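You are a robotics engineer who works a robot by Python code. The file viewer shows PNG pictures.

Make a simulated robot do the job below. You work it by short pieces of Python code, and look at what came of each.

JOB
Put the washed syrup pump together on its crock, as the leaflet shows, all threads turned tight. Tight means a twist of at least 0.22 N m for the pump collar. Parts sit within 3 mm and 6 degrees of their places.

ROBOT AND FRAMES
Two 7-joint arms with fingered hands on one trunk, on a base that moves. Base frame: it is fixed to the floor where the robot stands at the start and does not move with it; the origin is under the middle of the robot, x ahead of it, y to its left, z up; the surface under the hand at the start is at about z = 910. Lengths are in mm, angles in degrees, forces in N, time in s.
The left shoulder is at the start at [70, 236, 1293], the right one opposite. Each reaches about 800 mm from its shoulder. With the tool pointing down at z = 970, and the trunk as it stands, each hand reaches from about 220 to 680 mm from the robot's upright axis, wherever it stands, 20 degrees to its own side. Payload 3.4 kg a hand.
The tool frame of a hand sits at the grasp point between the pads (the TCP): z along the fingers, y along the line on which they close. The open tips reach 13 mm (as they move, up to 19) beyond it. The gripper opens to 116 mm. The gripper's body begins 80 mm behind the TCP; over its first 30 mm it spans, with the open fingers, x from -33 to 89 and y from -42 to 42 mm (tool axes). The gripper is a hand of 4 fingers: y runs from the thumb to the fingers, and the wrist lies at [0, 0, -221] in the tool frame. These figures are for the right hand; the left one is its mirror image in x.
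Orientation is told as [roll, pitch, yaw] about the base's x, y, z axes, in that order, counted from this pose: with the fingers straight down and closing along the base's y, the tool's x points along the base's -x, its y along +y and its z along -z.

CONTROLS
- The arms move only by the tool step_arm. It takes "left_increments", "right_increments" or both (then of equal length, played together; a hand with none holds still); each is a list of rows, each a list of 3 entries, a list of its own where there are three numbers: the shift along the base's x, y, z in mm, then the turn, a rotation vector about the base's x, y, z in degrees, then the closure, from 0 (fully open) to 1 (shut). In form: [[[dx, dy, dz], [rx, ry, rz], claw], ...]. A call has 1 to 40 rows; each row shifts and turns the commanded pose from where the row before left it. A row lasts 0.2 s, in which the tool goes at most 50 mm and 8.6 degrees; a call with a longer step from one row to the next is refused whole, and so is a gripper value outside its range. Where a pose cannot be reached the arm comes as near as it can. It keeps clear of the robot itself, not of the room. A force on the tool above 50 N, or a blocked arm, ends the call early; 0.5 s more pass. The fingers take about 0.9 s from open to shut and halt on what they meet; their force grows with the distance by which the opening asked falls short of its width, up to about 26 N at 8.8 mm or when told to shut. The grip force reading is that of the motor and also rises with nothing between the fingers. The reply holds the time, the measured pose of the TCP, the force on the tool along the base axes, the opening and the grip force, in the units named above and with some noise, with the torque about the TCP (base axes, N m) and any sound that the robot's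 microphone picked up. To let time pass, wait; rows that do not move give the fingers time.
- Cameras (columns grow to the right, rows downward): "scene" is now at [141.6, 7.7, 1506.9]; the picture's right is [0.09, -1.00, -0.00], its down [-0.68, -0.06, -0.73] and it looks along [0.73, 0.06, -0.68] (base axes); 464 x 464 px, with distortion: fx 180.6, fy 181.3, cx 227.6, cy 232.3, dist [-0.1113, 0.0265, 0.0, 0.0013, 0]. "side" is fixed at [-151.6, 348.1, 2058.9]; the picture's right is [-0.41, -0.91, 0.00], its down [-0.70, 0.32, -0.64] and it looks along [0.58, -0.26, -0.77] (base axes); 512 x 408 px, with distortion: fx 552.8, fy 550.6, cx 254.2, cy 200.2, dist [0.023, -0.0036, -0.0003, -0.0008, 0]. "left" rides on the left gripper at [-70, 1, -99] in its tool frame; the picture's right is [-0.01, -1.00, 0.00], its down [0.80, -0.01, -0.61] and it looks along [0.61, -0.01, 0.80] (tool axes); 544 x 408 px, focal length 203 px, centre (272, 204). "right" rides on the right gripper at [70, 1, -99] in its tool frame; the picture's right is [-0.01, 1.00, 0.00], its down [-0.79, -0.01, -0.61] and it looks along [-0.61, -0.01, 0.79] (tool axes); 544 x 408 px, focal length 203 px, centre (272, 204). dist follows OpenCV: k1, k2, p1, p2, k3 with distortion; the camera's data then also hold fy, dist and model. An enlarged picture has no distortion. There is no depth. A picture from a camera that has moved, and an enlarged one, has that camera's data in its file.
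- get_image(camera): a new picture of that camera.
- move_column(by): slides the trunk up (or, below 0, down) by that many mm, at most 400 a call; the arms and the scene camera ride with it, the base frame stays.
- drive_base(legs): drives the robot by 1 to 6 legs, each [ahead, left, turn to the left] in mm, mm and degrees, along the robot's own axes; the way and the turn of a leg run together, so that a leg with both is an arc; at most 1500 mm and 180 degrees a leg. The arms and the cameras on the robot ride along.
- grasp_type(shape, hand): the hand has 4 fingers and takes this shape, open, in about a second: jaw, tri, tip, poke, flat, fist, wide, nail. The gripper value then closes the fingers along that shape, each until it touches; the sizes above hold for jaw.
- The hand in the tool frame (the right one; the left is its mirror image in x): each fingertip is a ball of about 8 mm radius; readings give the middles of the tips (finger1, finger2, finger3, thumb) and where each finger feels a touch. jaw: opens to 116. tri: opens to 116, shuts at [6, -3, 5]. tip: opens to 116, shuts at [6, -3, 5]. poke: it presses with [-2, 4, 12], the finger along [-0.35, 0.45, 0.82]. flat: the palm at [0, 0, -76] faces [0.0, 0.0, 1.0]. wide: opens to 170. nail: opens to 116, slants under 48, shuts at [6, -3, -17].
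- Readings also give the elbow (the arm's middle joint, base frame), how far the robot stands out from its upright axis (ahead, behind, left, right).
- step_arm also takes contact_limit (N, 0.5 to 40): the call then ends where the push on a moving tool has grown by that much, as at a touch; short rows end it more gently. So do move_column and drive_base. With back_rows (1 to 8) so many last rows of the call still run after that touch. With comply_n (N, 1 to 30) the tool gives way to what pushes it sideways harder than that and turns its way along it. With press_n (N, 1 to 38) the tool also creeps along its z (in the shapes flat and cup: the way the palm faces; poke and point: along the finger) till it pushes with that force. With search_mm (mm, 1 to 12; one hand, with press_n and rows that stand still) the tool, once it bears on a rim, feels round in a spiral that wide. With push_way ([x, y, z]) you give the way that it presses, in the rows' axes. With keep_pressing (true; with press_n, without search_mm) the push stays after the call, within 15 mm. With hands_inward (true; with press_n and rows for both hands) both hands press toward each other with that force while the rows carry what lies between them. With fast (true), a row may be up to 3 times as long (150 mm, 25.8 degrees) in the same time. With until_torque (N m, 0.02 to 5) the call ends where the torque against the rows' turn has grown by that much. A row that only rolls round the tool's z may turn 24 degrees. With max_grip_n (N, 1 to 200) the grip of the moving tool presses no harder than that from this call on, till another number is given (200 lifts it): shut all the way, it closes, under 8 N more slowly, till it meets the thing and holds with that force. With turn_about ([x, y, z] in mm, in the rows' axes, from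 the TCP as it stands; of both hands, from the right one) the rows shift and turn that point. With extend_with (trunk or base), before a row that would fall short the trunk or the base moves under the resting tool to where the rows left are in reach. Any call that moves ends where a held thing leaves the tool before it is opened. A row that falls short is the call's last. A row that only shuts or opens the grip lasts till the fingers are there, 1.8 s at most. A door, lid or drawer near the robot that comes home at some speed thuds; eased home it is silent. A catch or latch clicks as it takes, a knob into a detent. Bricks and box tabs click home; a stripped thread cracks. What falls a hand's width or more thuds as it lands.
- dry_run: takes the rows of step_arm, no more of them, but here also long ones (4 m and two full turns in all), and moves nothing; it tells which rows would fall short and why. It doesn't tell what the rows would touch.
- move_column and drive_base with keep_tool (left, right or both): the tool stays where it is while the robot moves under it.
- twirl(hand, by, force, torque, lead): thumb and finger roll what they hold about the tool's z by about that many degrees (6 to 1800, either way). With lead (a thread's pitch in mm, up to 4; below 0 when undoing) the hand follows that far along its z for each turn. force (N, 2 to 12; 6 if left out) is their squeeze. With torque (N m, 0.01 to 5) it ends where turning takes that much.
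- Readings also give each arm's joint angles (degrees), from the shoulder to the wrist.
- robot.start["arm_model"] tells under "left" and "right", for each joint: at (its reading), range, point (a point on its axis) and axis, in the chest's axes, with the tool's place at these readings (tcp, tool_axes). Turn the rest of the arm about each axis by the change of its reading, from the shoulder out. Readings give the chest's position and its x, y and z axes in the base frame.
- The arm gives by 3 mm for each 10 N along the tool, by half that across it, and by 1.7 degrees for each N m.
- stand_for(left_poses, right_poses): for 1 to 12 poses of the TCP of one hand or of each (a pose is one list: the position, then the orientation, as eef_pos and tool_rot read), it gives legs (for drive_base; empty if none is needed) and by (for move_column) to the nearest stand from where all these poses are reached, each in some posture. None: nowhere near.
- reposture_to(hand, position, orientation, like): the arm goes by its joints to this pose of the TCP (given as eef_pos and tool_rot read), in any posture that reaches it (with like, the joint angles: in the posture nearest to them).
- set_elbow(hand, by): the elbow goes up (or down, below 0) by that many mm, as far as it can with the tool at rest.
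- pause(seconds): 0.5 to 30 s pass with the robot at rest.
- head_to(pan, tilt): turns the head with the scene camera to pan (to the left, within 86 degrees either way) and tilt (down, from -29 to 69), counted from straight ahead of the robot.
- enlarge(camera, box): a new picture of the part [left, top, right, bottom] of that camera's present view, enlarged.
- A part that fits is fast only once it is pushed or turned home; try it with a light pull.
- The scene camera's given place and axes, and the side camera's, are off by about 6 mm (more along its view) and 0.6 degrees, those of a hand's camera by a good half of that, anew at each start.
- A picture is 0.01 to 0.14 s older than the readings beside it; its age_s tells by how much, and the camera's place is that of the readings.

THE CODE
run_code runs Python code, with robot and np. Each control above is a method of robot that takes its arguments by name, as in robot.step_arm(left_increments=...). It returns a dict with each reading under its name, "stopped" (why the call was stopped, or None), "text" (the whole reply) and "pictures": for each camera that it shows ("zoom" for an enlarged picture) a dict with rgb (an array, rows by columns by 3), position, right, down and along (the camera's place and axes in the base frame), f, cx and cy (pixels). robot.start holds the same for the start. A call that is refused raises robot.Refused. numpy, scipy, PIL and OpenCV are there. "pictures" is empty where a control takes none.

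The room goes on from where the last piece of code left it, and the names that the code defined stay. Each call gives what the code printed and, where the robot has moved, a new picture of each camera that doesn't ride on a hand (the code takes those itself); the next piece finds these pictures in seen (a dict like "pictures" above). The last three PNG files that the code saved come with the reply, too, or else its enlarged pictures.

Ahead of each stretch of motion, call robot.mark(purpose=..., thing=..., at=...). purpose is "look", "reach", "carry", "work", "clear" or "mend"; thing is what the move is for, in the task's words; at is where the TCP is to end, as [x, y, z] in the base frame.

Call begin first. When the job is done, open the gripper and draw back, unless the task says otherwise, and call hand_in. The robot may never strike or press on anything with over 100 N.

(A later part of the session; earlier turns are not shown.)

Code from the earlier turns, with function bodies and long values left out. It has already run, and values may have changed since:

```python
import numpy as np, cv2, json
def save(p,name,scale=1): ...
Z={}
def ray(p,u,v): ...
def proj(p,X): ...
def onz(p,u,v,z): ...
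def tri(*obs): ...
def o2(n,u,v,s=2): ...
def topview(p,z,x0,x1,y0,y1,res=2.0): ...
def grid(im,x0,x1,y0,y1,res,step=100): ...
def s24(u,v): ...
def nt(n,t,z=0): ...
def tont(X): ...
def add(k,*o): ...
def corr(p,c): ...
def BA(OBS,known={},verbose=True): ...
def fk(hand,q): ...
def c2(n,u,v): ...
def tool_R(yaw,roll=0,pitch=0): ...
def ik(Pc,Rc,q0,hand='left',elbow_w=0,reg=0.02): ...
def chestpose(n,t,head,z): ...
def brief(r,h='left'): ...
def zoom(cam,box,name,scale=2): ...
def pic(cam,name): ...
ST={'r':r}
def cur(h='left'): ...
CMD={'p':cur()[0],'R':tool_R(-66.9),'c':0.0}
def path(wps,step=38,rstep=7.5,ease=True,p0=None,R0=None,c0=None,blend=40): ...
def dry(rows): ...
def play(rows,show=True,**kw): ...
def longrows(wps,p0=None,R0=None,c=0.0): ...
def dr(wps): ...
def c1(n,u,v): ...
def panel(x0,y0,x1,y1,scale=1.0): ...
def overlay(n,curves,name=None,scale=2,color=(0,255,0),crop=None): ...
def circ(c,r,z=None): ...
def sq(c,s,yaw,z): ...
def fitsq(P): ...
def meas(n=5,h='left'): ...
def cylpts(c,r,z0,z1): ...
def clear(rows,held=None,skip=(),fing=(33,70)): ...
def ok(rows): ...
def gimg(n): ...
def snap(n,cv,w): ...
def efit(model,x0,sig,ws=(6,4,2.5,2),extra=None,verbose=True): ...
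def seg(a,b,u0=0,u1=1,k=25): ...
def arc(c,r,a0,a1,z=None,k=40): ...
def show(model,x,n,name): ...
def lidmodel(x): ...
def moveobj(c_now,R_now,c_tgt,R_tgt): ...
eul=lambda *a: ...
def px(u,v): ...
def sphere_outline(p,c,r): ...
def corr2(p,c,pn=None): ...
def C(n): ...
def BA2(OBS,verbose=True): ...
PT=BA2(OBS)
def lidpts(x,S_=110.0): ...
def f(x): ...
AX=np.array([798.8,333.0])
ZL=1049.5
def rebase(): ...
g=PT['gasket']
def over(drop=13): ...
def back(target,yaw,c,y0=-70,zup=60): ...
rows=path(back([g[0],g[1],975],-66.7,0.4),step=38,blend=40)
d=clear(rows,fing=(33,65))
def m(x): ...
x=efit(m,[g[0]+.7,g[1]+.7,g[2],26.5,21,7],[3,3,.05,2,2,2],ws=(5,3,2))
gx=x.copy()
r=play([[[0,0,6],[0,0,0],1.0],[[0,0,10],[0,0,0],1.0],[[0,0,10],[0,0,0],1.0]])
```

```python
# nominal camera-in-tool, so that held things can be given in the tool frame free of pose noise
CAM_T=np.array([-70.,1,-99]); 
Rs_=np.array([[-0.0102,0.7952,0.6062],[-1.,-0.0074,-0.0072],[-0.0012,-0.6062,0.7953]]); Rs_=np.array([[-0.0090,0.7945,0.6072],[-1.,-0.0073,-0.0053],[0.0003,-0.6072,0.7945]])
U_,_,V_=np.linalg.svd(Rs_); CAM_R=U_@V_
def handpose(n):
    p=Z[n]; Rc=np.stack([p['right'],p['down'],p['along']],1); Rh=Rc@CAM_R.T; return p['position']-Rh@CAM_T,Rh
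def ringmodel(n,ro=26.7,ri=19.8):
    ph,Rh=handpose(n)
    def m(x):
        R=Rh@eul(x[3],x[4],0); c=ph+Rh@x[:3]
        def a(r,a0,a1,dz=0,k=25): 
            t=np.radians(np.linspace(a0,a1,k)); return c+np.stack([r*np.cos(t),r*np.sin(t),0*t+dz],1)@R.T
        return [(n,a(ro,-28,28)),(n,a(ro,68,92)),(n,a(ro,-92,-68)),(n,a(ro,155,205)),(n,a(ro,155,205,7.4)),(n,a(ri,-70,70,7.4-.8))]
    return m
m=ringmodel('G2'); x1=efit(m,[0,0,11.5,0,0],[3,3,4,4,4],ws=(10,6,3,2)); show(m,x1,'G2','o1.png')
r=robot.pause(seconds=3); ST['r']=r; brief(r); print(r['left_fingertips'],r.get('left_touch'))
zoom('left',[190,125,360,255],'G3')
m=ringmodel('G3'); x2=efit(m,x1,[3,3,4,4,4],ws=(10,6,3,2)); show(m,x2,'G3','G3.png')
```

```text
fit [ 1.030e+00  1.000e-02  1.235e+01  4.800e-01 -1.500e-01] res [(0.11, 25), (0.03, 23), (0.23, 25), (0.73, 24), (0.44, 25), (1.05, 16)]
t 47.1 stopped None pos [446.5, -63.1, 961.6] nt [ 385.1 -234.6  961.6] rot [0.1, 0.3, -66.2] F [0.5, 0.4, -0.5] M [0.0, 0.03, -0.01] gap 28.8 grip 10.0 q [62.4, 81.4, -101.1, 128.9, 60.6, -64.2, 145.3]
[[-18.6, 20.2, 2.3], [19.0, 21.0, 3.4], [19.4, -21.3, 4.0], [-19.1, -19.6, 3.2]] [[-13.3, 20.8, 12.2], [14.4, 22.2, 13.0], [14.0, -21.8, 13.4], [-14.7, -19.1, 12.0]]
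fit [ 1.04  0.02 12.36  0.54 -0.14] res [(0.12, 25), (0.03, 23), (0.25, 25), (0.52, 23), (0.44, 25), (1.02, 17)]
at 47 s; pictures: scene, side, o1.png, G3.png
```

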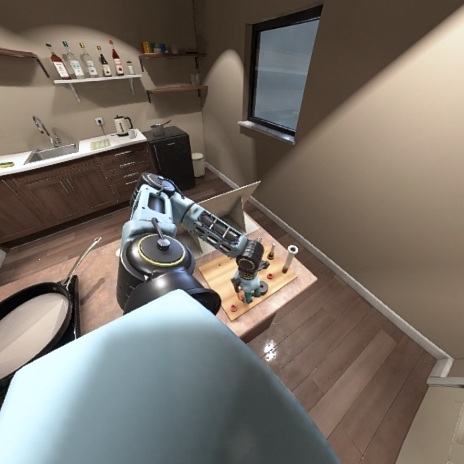

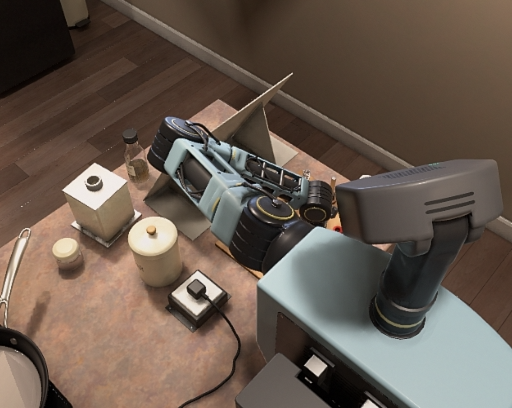

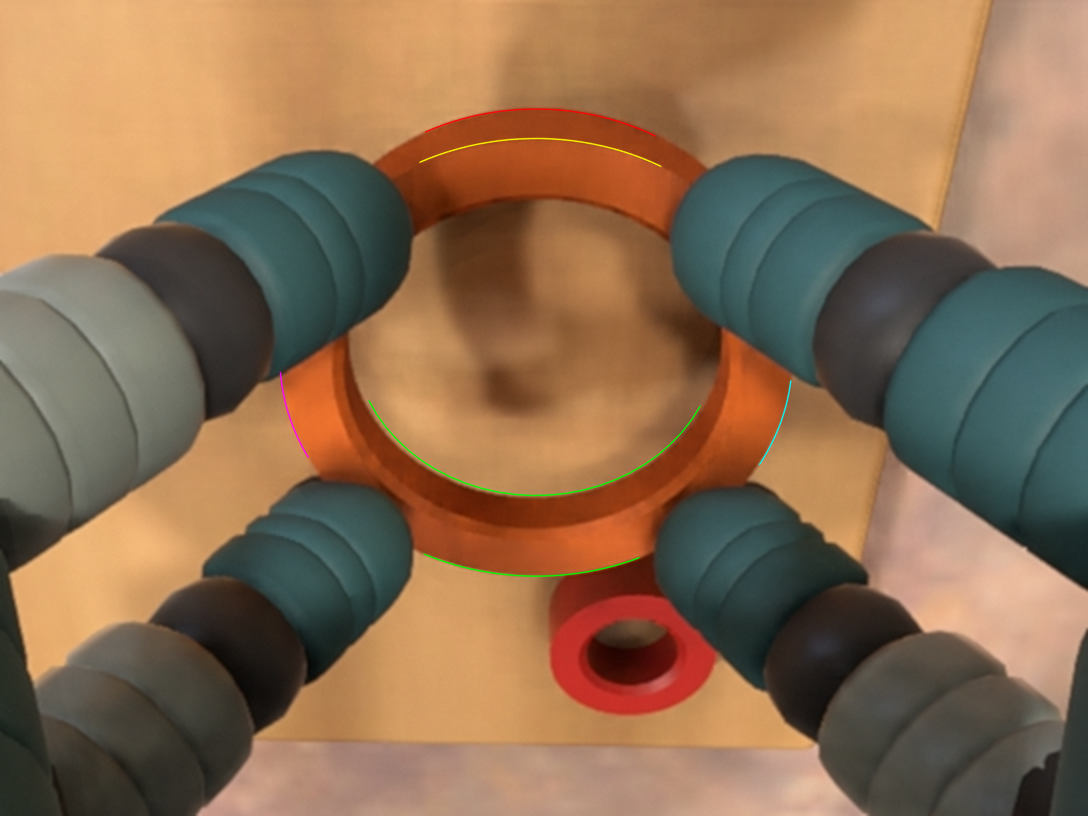

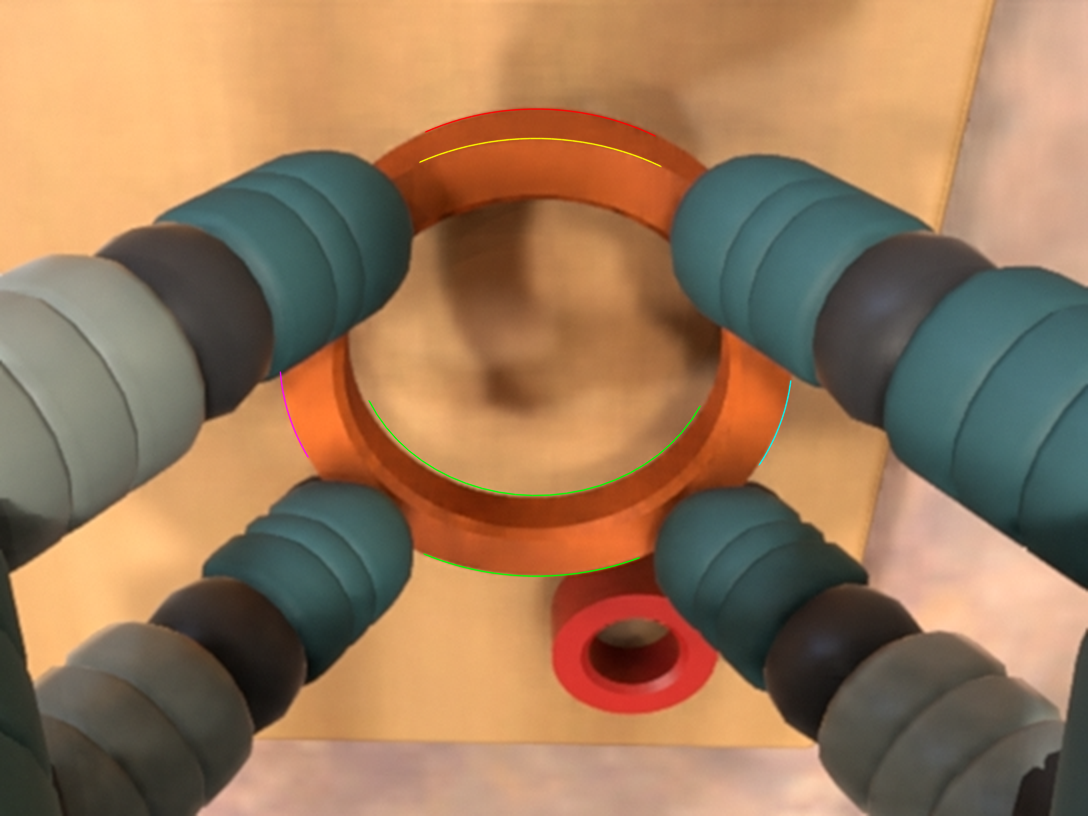

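```python
def fwd(target,yaw,drop=13,zup=50,y0=None,lift=60,c=None):
    w=over(drop)[::-1]; p=CMD['p']
    y0=ST['r']['left_tool_rot'][2] if y0 is None else y0; ys=np.linspace(y0,yaw,5)
    return [(p+[0,0,lift],None,c),(w[0],tool_R(ys[1]),c),(w[1],tool_R(ys[2]),c),(w[2]+nt(12,10),tool_R(ys[3]),c),(np.array(target)+[0,0,zup],tool_R(yaw),c),(np.array(target,float),tool_R(yaw),c)]
rebase()
tg=np.array([AX[0],AX[1],ZL+20+19.7+12])-tool_R(-70)@[1,0,0]
rows=path(fwd(tg,-70,drop=20,zup=30),step=30,blend=45)
d=clear(rows,held=(27,12,20),fing=(33,55),skip=('crock',))
if ok(rows) and d>18:
    r=play(rows); print(r['left_fingertips'],r.get('left_touch'))
    zoom('left',[190,110,360,240],'G4'); pic('left','G5'); zoom('scene',[120,195,165,240],'s12')
```

```text
clearance {'leaflet': (31, 17)}
27 every row is in reach
t 53.4 stopped None pos [799.2, 332.8, 1100.7] nt [ 865.7  -10.5 1100.7] rot [0.2, 0.0, -70.3] F [-0.1, 0.1, 0.0] M [-0.01, 0.0, 0.0] gap 28.4 grip 10.2 q [89.1, 116.4, -99.6, 52.4, 96.7, -81.8, 22.1]
["left joints allow a turn about the tool's z of: [190.0, -150.0]"]
[[-18.5, 18.5, 3.1], [19.0, 21.0, 3.4], [18.8, -20.7, 3.4], [-19.1, -19.6, 3.2]] [[-14.9, 21.1, 12.5], [13.8, 21.8, 13.4], [14.2, -20.8, 11.8], [-15.5, -20.0, 11.5]]
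at 53 s; pictures: scene, side, G4.png, G5.png, s12.png
```

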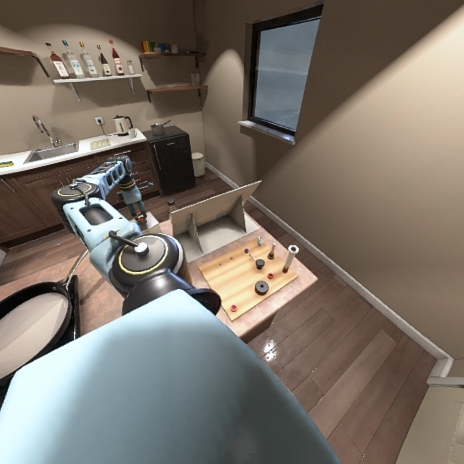

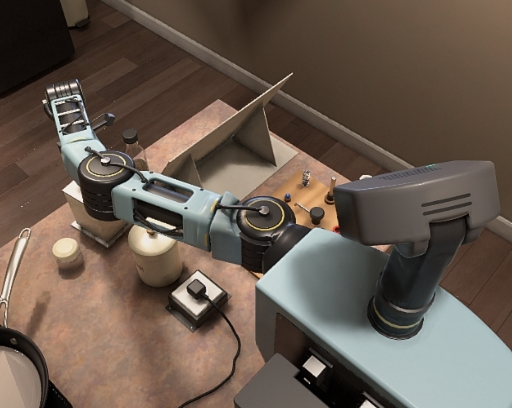

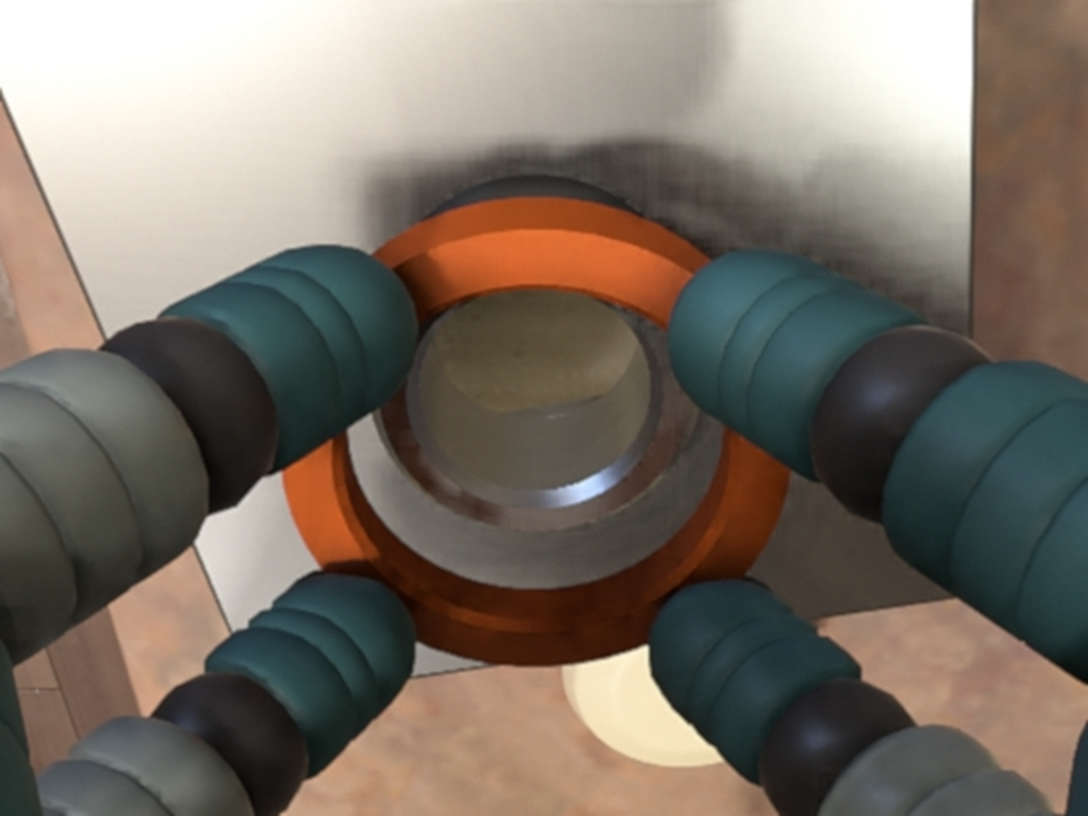

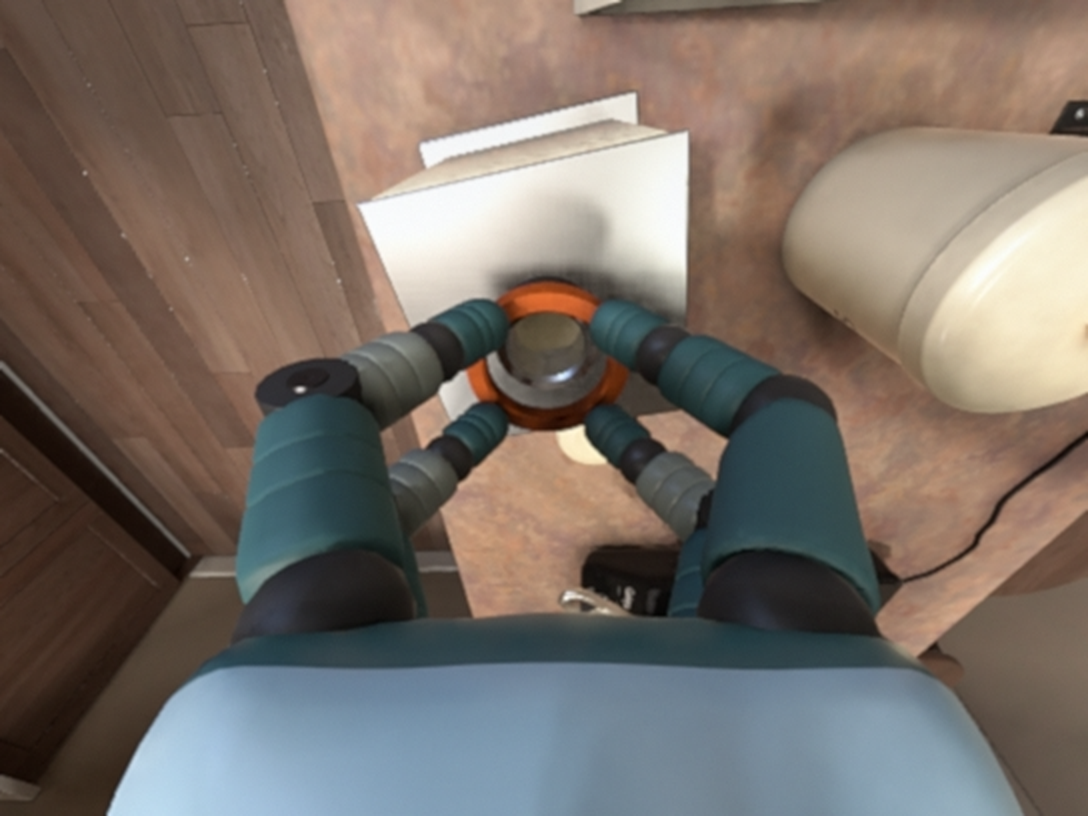

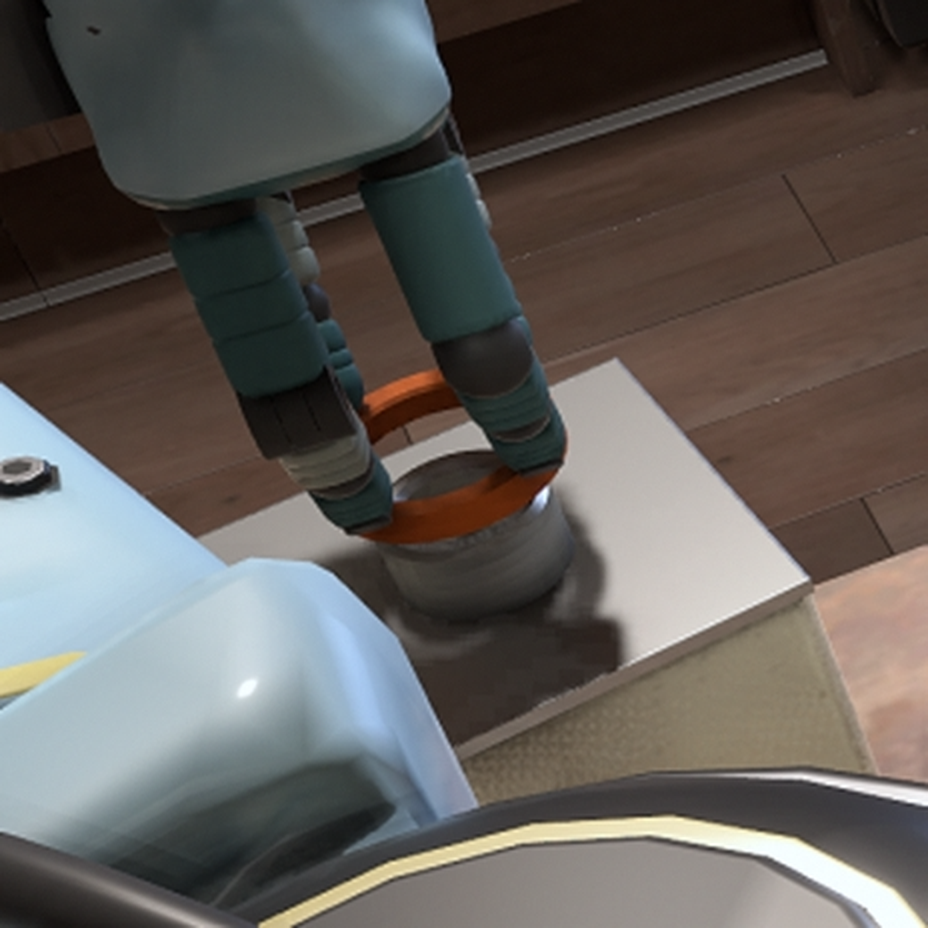

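```python
m=ringmodel('G4'); x2=efit(m,x2,[3,3,4,4,4],ws=(8,4,3,2))
ph,Rh=handpose('G4'); ringc=ph+Rh@(x2[:3]+[0,0,7.4]); print('ring bottom',ringc.round(2),'hand',ph.round(2))
def lidedges(n,x,parts):
    R,(FL,FR,NR,NL)=lidpts(np.array([x[0],x[1],x[2],0,0,x[3]]))
    E={'R':(FR,NR),'F':(FR,FL),'N':(NR,NL),'L':(FL,NL)}
    return [(n,seg(*E[k],a,b,k=15)) for k,a,b in parts]
def m2(x):
    c=x[:3]+[0,0,20]
    return [('G4',arc(c,14.84,20,200)),('G4',arc(c,18.06,60,160)),('G4',arc(x[:3],19.53,-110,-30))]+lidedges('G4',x,[('F',.15,.4),('N',.05,.4),('L',.75,.95),('F',.72,.8)])
y=efit(m2,[AX[0],AX[1],ZL+1,31.5],[3,3,3,1],ws=(8,4,3,2))
overlay('G4',[c for _,c in m(x2)+m2(y)],'o1.png')
print('offset',(y[:2]-ringc[:2]).round(2),'gap',ringc[2]-y[2]-20)
```

```text
fit [ 0.68 -0.05 12.49 -0.04 -0.48] res [(0.13, 25), (0.04, 22), (0.07, 25), (0.12, 25), (1.34, 20), (1.91, 3)]
ring bottom [ 800.08  332.72 1080.19] hand [ 800.29  332.11 1100.08]
fit [ 799.75  333.53 1050.32   31.13] res [(0.27, 36), (0.49, 33), (0.18, 34), (0.34, 15), None, (0.04, 12), (1.45, 15)]
offset [-0.33  0.81] gap 9.870109073960293
at 53 s; pictures: o1.png
```

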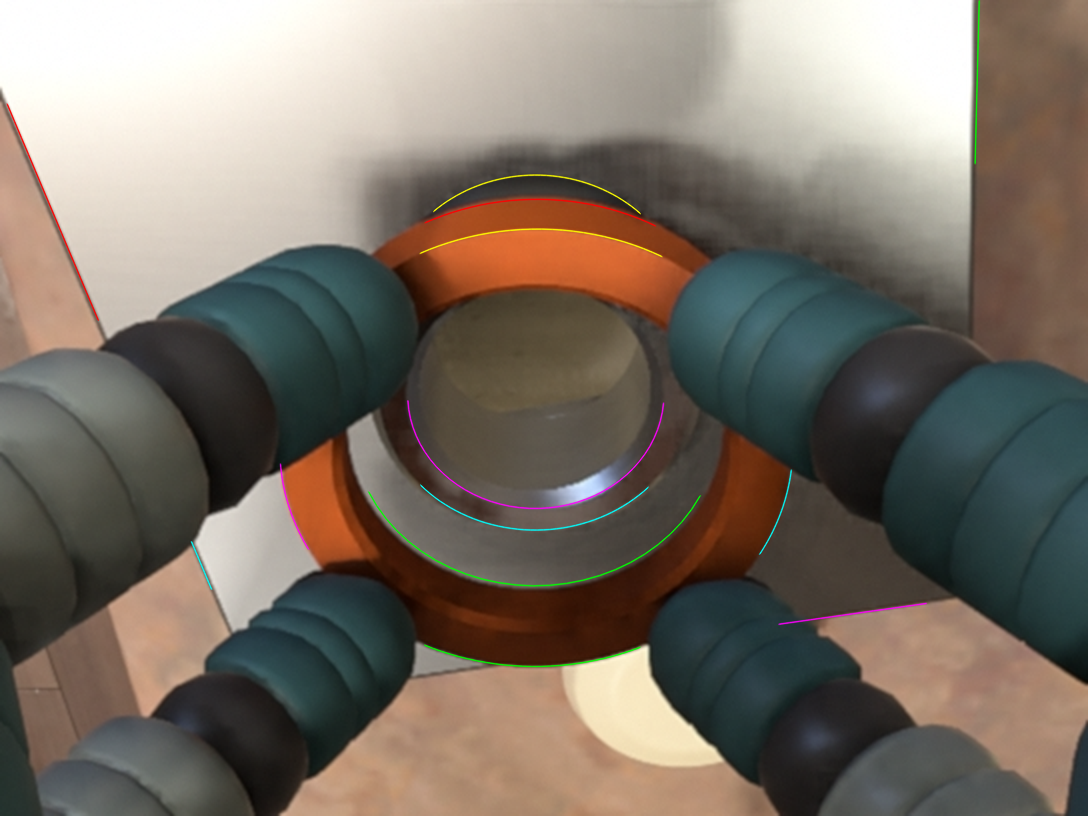

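```python
rows=[[[-0.3,0.8,-4],[0,0,0],1.0]]+[[[0,0,-3],[0,0,0],1.0]]*9
r=play(rows,contact_limit=5); print(r['left_fingertips'],r.get('left_touch'))
zoom('left',[190,125,360,255],'G6'); zoom('scene',[120,195,165,240],'s13')
```

```text
t 55.8 stopped None pos [798.7, 334.1, 1071.3] nt [ 865.7   -9.1 1071.3] rot [0.2, 0.0, -70.3] F [1.8, -0.1, 2.2] M [0.08, 0.0, 0.0] gap 28.4 grip 10.4 q [92.3, 115.6, -106.8, 51.2, 98.5, -77.6, 21.4]
["left joints allow a turn about the tool's z of: [190.0, -150.0]"]
[[-18.5, 18.5, 3.1], [19.0, 21.0, 3.4], [18.8, -20.7, 3.4], [-19.1, -19.6, 3.2]] [[-14.4, 21.3, 11.0], [14.1, 21.9, 12.2], [14.5, -20.4, 12.1], [-15.2, -20.4, 12.0]]
at 56 s; pictures: scene, side, G6.png, s13.png
```

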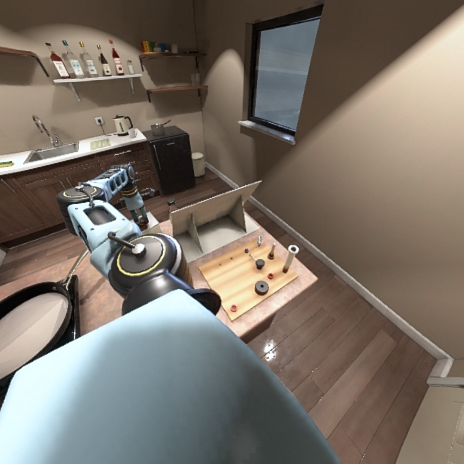

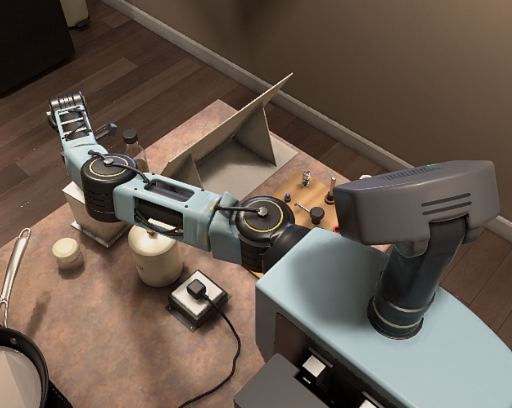

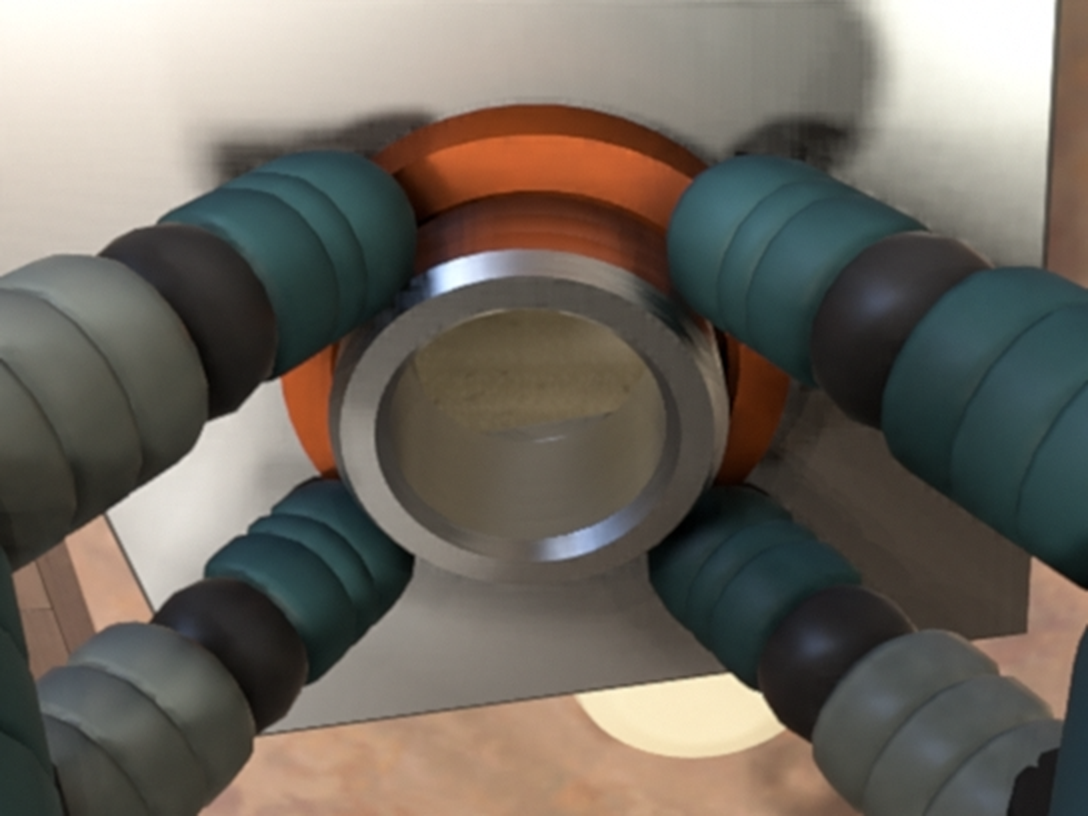

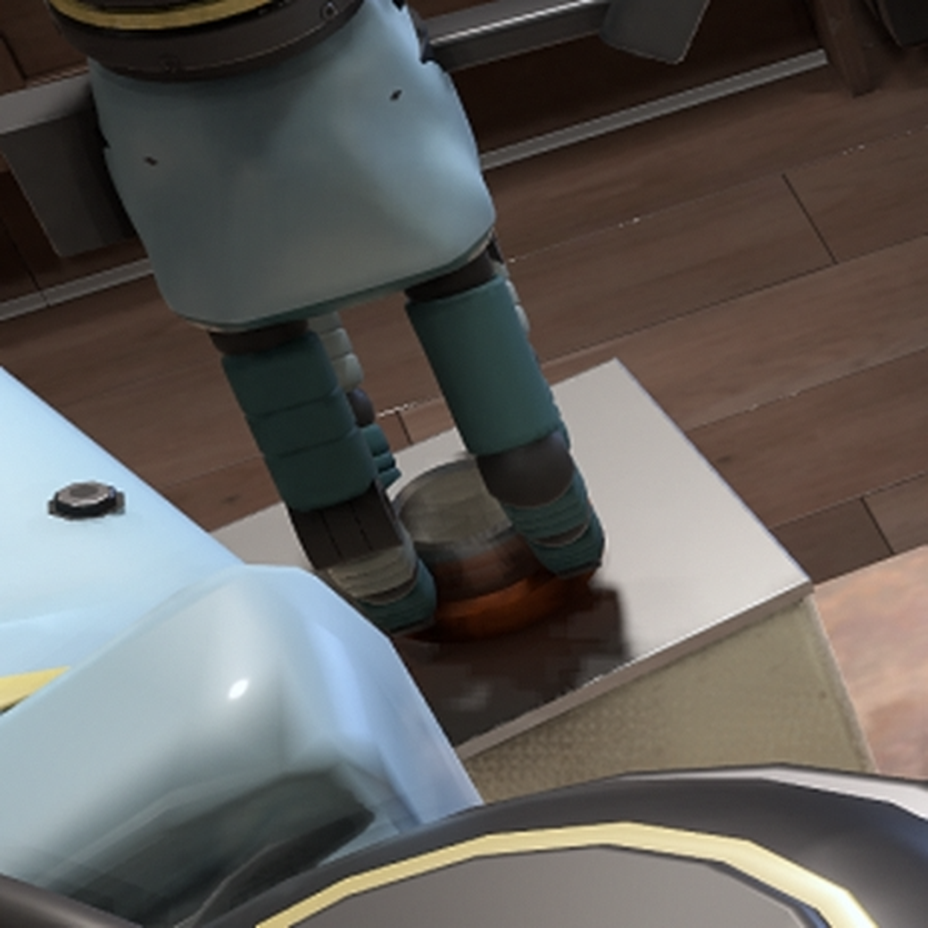

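```python
r=play([[[0,0,-1.2],[0,0,0],1.0],[[0,0,-1.2],[0,0,0],1.0],[[0,0,0],[0,0,0],1.0]])
robot.mark(purpose='clear',thing='gasket',at=[float(AX[0]),float(AX[1]),1125.])
r=play([[[0,0,2],[0,0,0],0.68],[[0,0,1],[0,0,0],0.58],[[0,0,8],[0,0,0],0.55],[[0,0,20],[0,0,0],0.5],[[0,0,18],[0,0,0],0.4],[[0,0,8],[0,0,0],0.3]])
b=PT['barrel top']
robot.mark(purpose='reach',thing='barrel',at=[float(b[0]),float(b[1]),1072.])
r=robot.grasp_type(shape='tri',hand='left'); ST['r']=r; CMD['c']=0.0; brief(r); print(r['left_fingertips'])
zoom('left',[190,60,360,190],'G7'); pic('left','G8')
def cyl(c,r,z0,z1): return [circ(c,r,z0),circ(c,r,z1)]
overlay('a1',cyl(b,18.5,b[2],b[2]-10)+[circ(b,13,972),circ(b,4.5,952),circ(b,12.5,952),circ(b,12.5,921),circ(b,10.2,b[2]-2.5),circ(b,12.7,b[2])]+cyl(PT['stem top'],5.5,1009,950)+cyl(PT['stem top'],9.8,948,932)+cyl(PT['spring top'],9,971,921)+[sphere_outline(C('a1'),PT['ball'],7)]+cyl(PT['head top'],20,957,948)+[circ(PT['head top'],12,921)],'o1.png')
```

```text
t 56.6 stopped None pos [798.3, 333.9, 1071.0] nt [ 865.3   -9.1 1071. ] rot [0.3, 0.1, -70.3] F [4.2, -0.6, 9.0] M [0.16, 0.01, -0.01] gap 28.4 grip 10.2 q [92.4, 115.3, -107.2, 50.8, 98.6, -77.5, 21.3]
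["left joints allow a turn about the tool's z of: [190.0, -150.0]"]
t 58.7 stopped None pos [797.3, 334.6, 1124.2] nt [ 864.6   -8.1 1124.2] rot [0.3, 0.1, -70.3] F [0.7, 0.8, -0.3] M [-0.02, 0.02, -0.01] gap 80.1 grip 0.0 q [86.4, 117.8, -94.1, 54.2, 95.6, -84.8, 22.6]
["left joints allow a turn about the tool's z of: [190.0, -150.0]"]
t 59.6 stopped None pos [797.3, 334.7, 1124.3] nt [ 864.7   -8.  1124.3] rot [0.3, 0.1, -70.3] F [-0.2, 0.0, 0.7] M [-0.02, 0.03, 0.0] gap 114.4 grip 0.2 q [86.3, 117.8, -94.1, 54.2, 95.6, -84.8, 22.7]
[[-18.7, 66.4, 3.6], [19.0, 65.2, 4.8], [19.7, -66.2, 5.9], [-19.2, -65.5, 3.8]]
at 60 s; pictures: scene, side, G7.png, G8.png, o1.png
```

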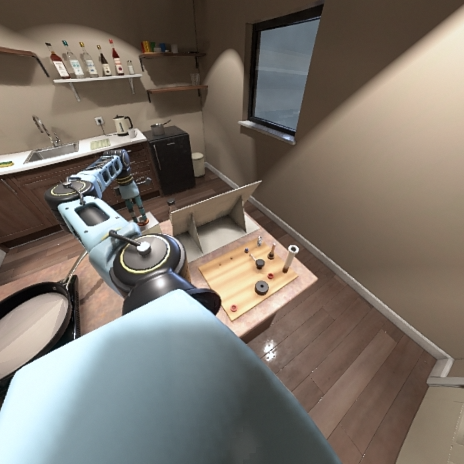

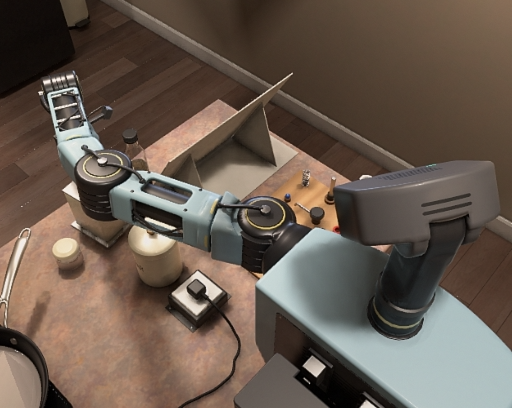

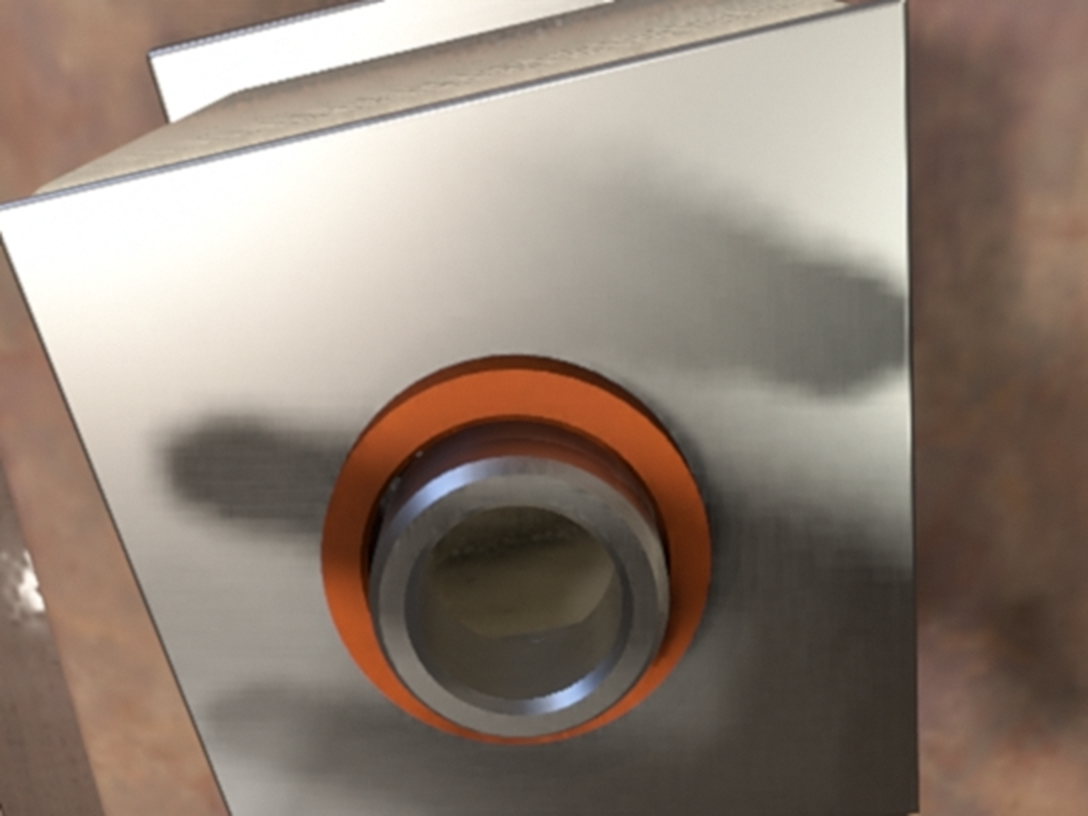

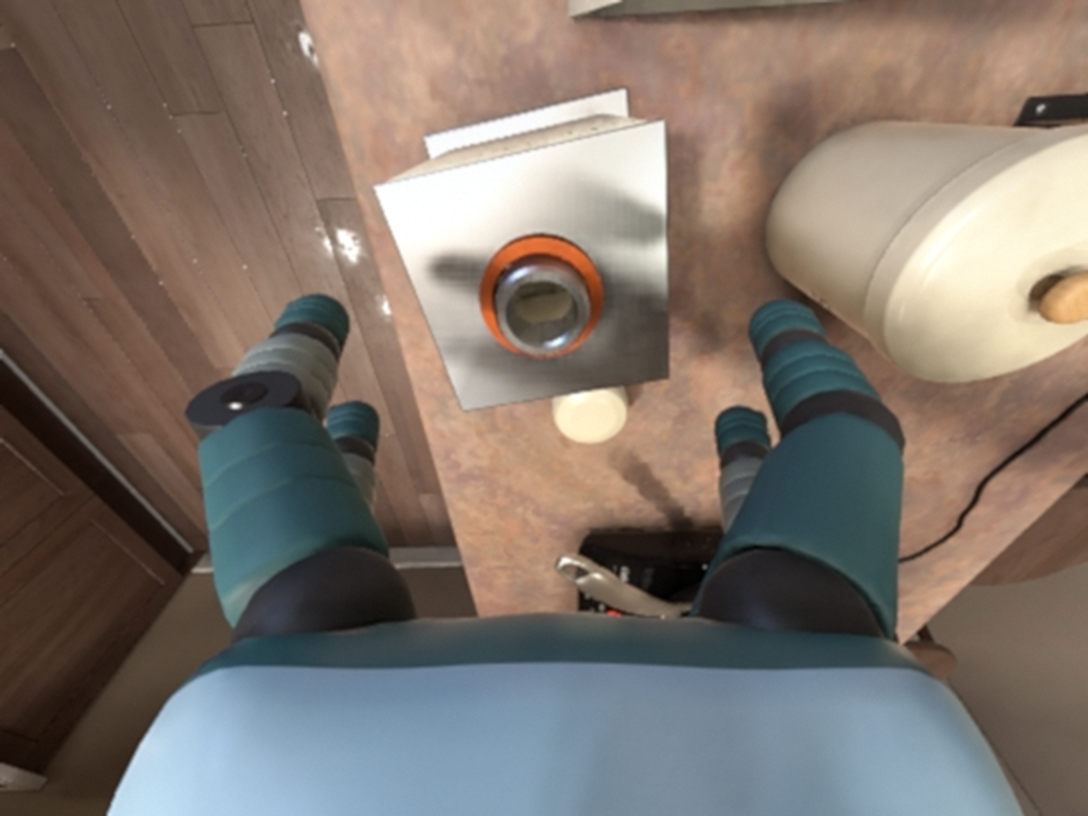

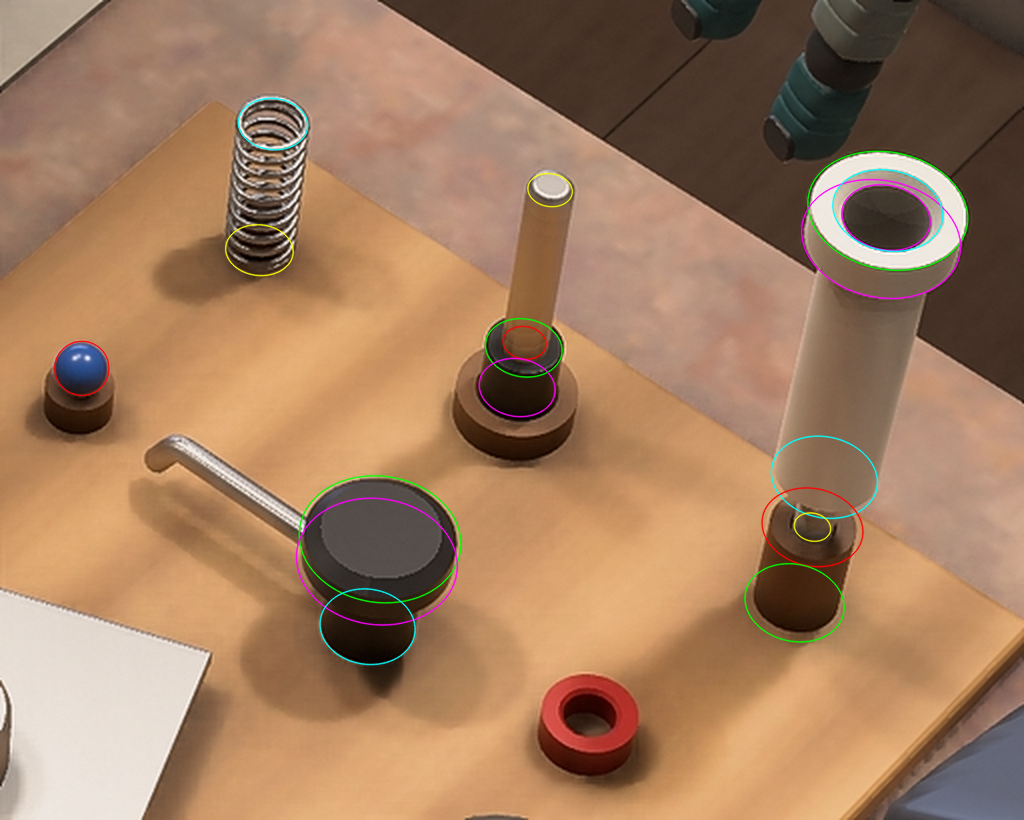

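```python
rebase()
w=over()
rows=path([(w[0],tool_R(-70),0.15),(w[1],tool_R(-69),0.3),(nt(540,-240,1205),tool_R(-68),0.4),([b[0],b[1],1160],tool_R(-66.7),0.45),([b[0],b[1],1112],tool_R(-66.7),0.45)],step=38,blend=40)
d=clear(rows,fing=(33,74))
if ok(rows) and d>15:
    r=play(rows); print(r['left_fingertips'],r['left_elbow']); pic('left','B0'); zoom('left',[190,85,360,215],'B1')
    overlay('B1',cyl(b,18.3,b[2],b[2]-10)+[circ(b,12.7,975),circ(b,10.5,921),circ(b,12.7,b[2])],'B1.png')
```

```text
clearance {'leaflet': (29, 8), 'barrel': (28, 21), 'crock': (47, 0)}
22 every row is in reach
t 65.4 stopped None pos [528.0, -259.9, 1111.5] nt [ 382.1 -447.6 1111.5] rot [-0.2, -0.2, -66.5] F [1.0, 0.9, -0.7] M [0.0, 0.0, -0.01] gap 64.4 grip 0.1 q [77.3, 55.6, -77.9, 90.7, 82.8, -91.2, 124.6]
["left joints allow a turn about the tool's z of: [290.0, -50.0]"]
[[-18.5, 40.3, 5.2], [19.3, 40.0, 4.9], [18.8, -40.2, 5.1], [-19.5, -40.4, 5.1]] [557.3, 48.5, 1332.7]
at 65 s; pictures: scene, side, B0.png, B1.png
```

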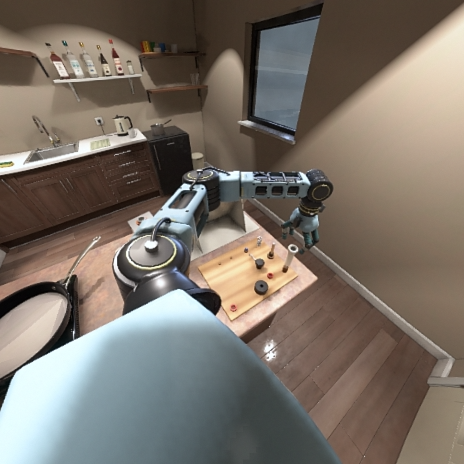

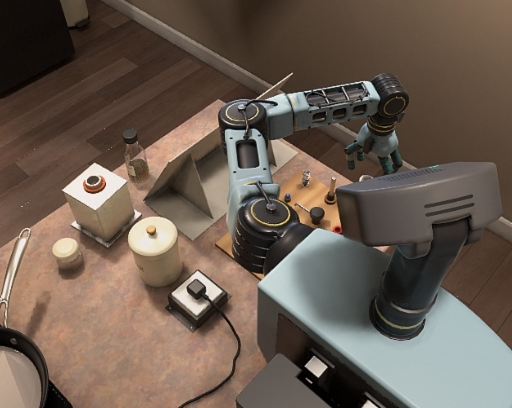

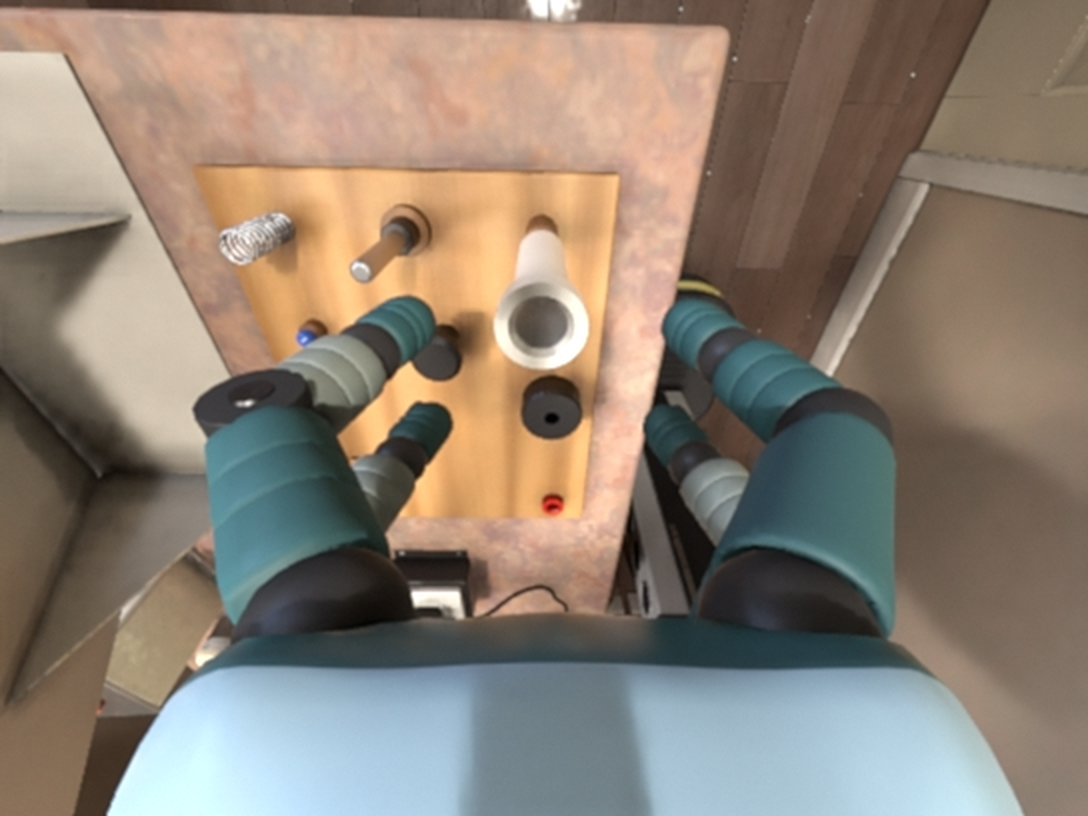

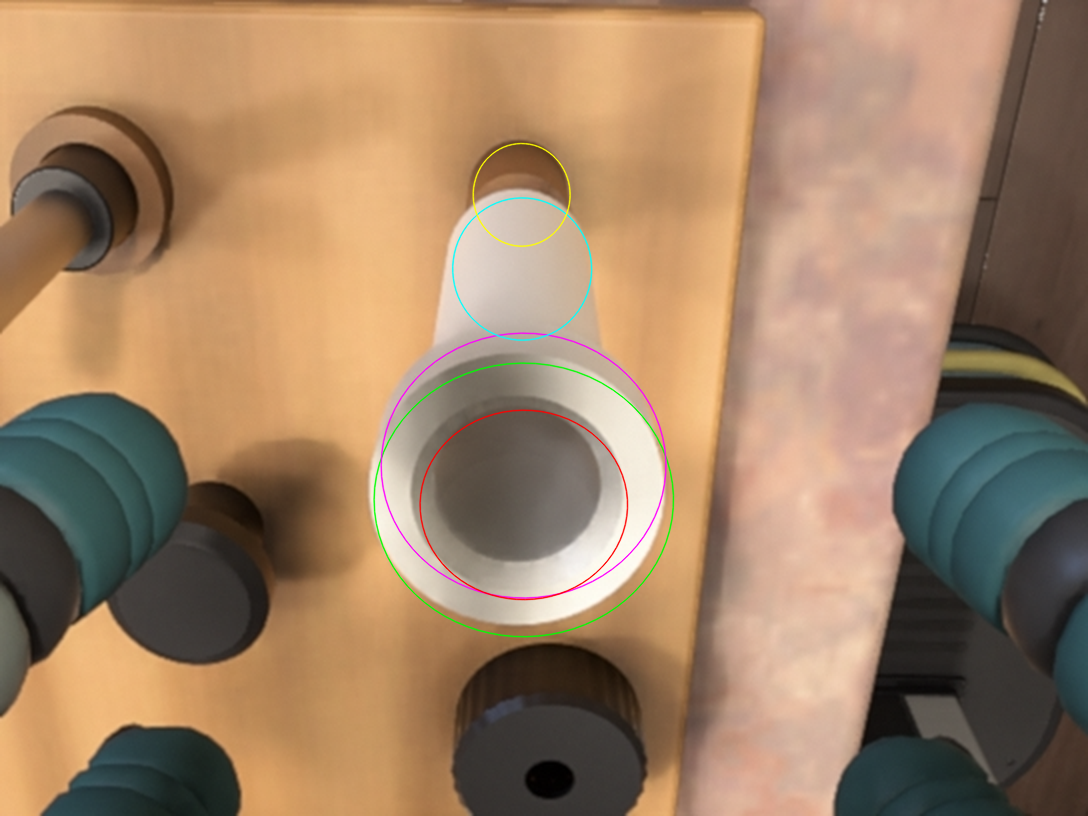

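```python
zoom('left',[95,95,225,190],'B2')
def m(x):
    c=x[:3]; return [(n,arc(c,x[3],*a,k=60)) for n,a in [('B1',(20,210)),('r1',(-110,110)),('a1',(-110,60))]]+[('B1',arc(c,x[4],-160,20,k=40)),('B1',arc(c-[0,0,x[5]],x[3],-110,-25))]
xb=efit(m,[b[0]+1.2,b[1]-.7,b[2]-.5,18.1,12.7,10],[3,3,3,2,2,2],ws=(6,4,2.5,2)); show(m,xb,'B1','o1.png')
```

```text
fit [ 530.66 -258.94 1070.3    18.14   13.04   10.64] res [(0.02, 60), (0.47, 60), (0.73, 52), (0.03, 40), (0.26, 24)]
at 65 s; pictures: B2.png, o1.png
```

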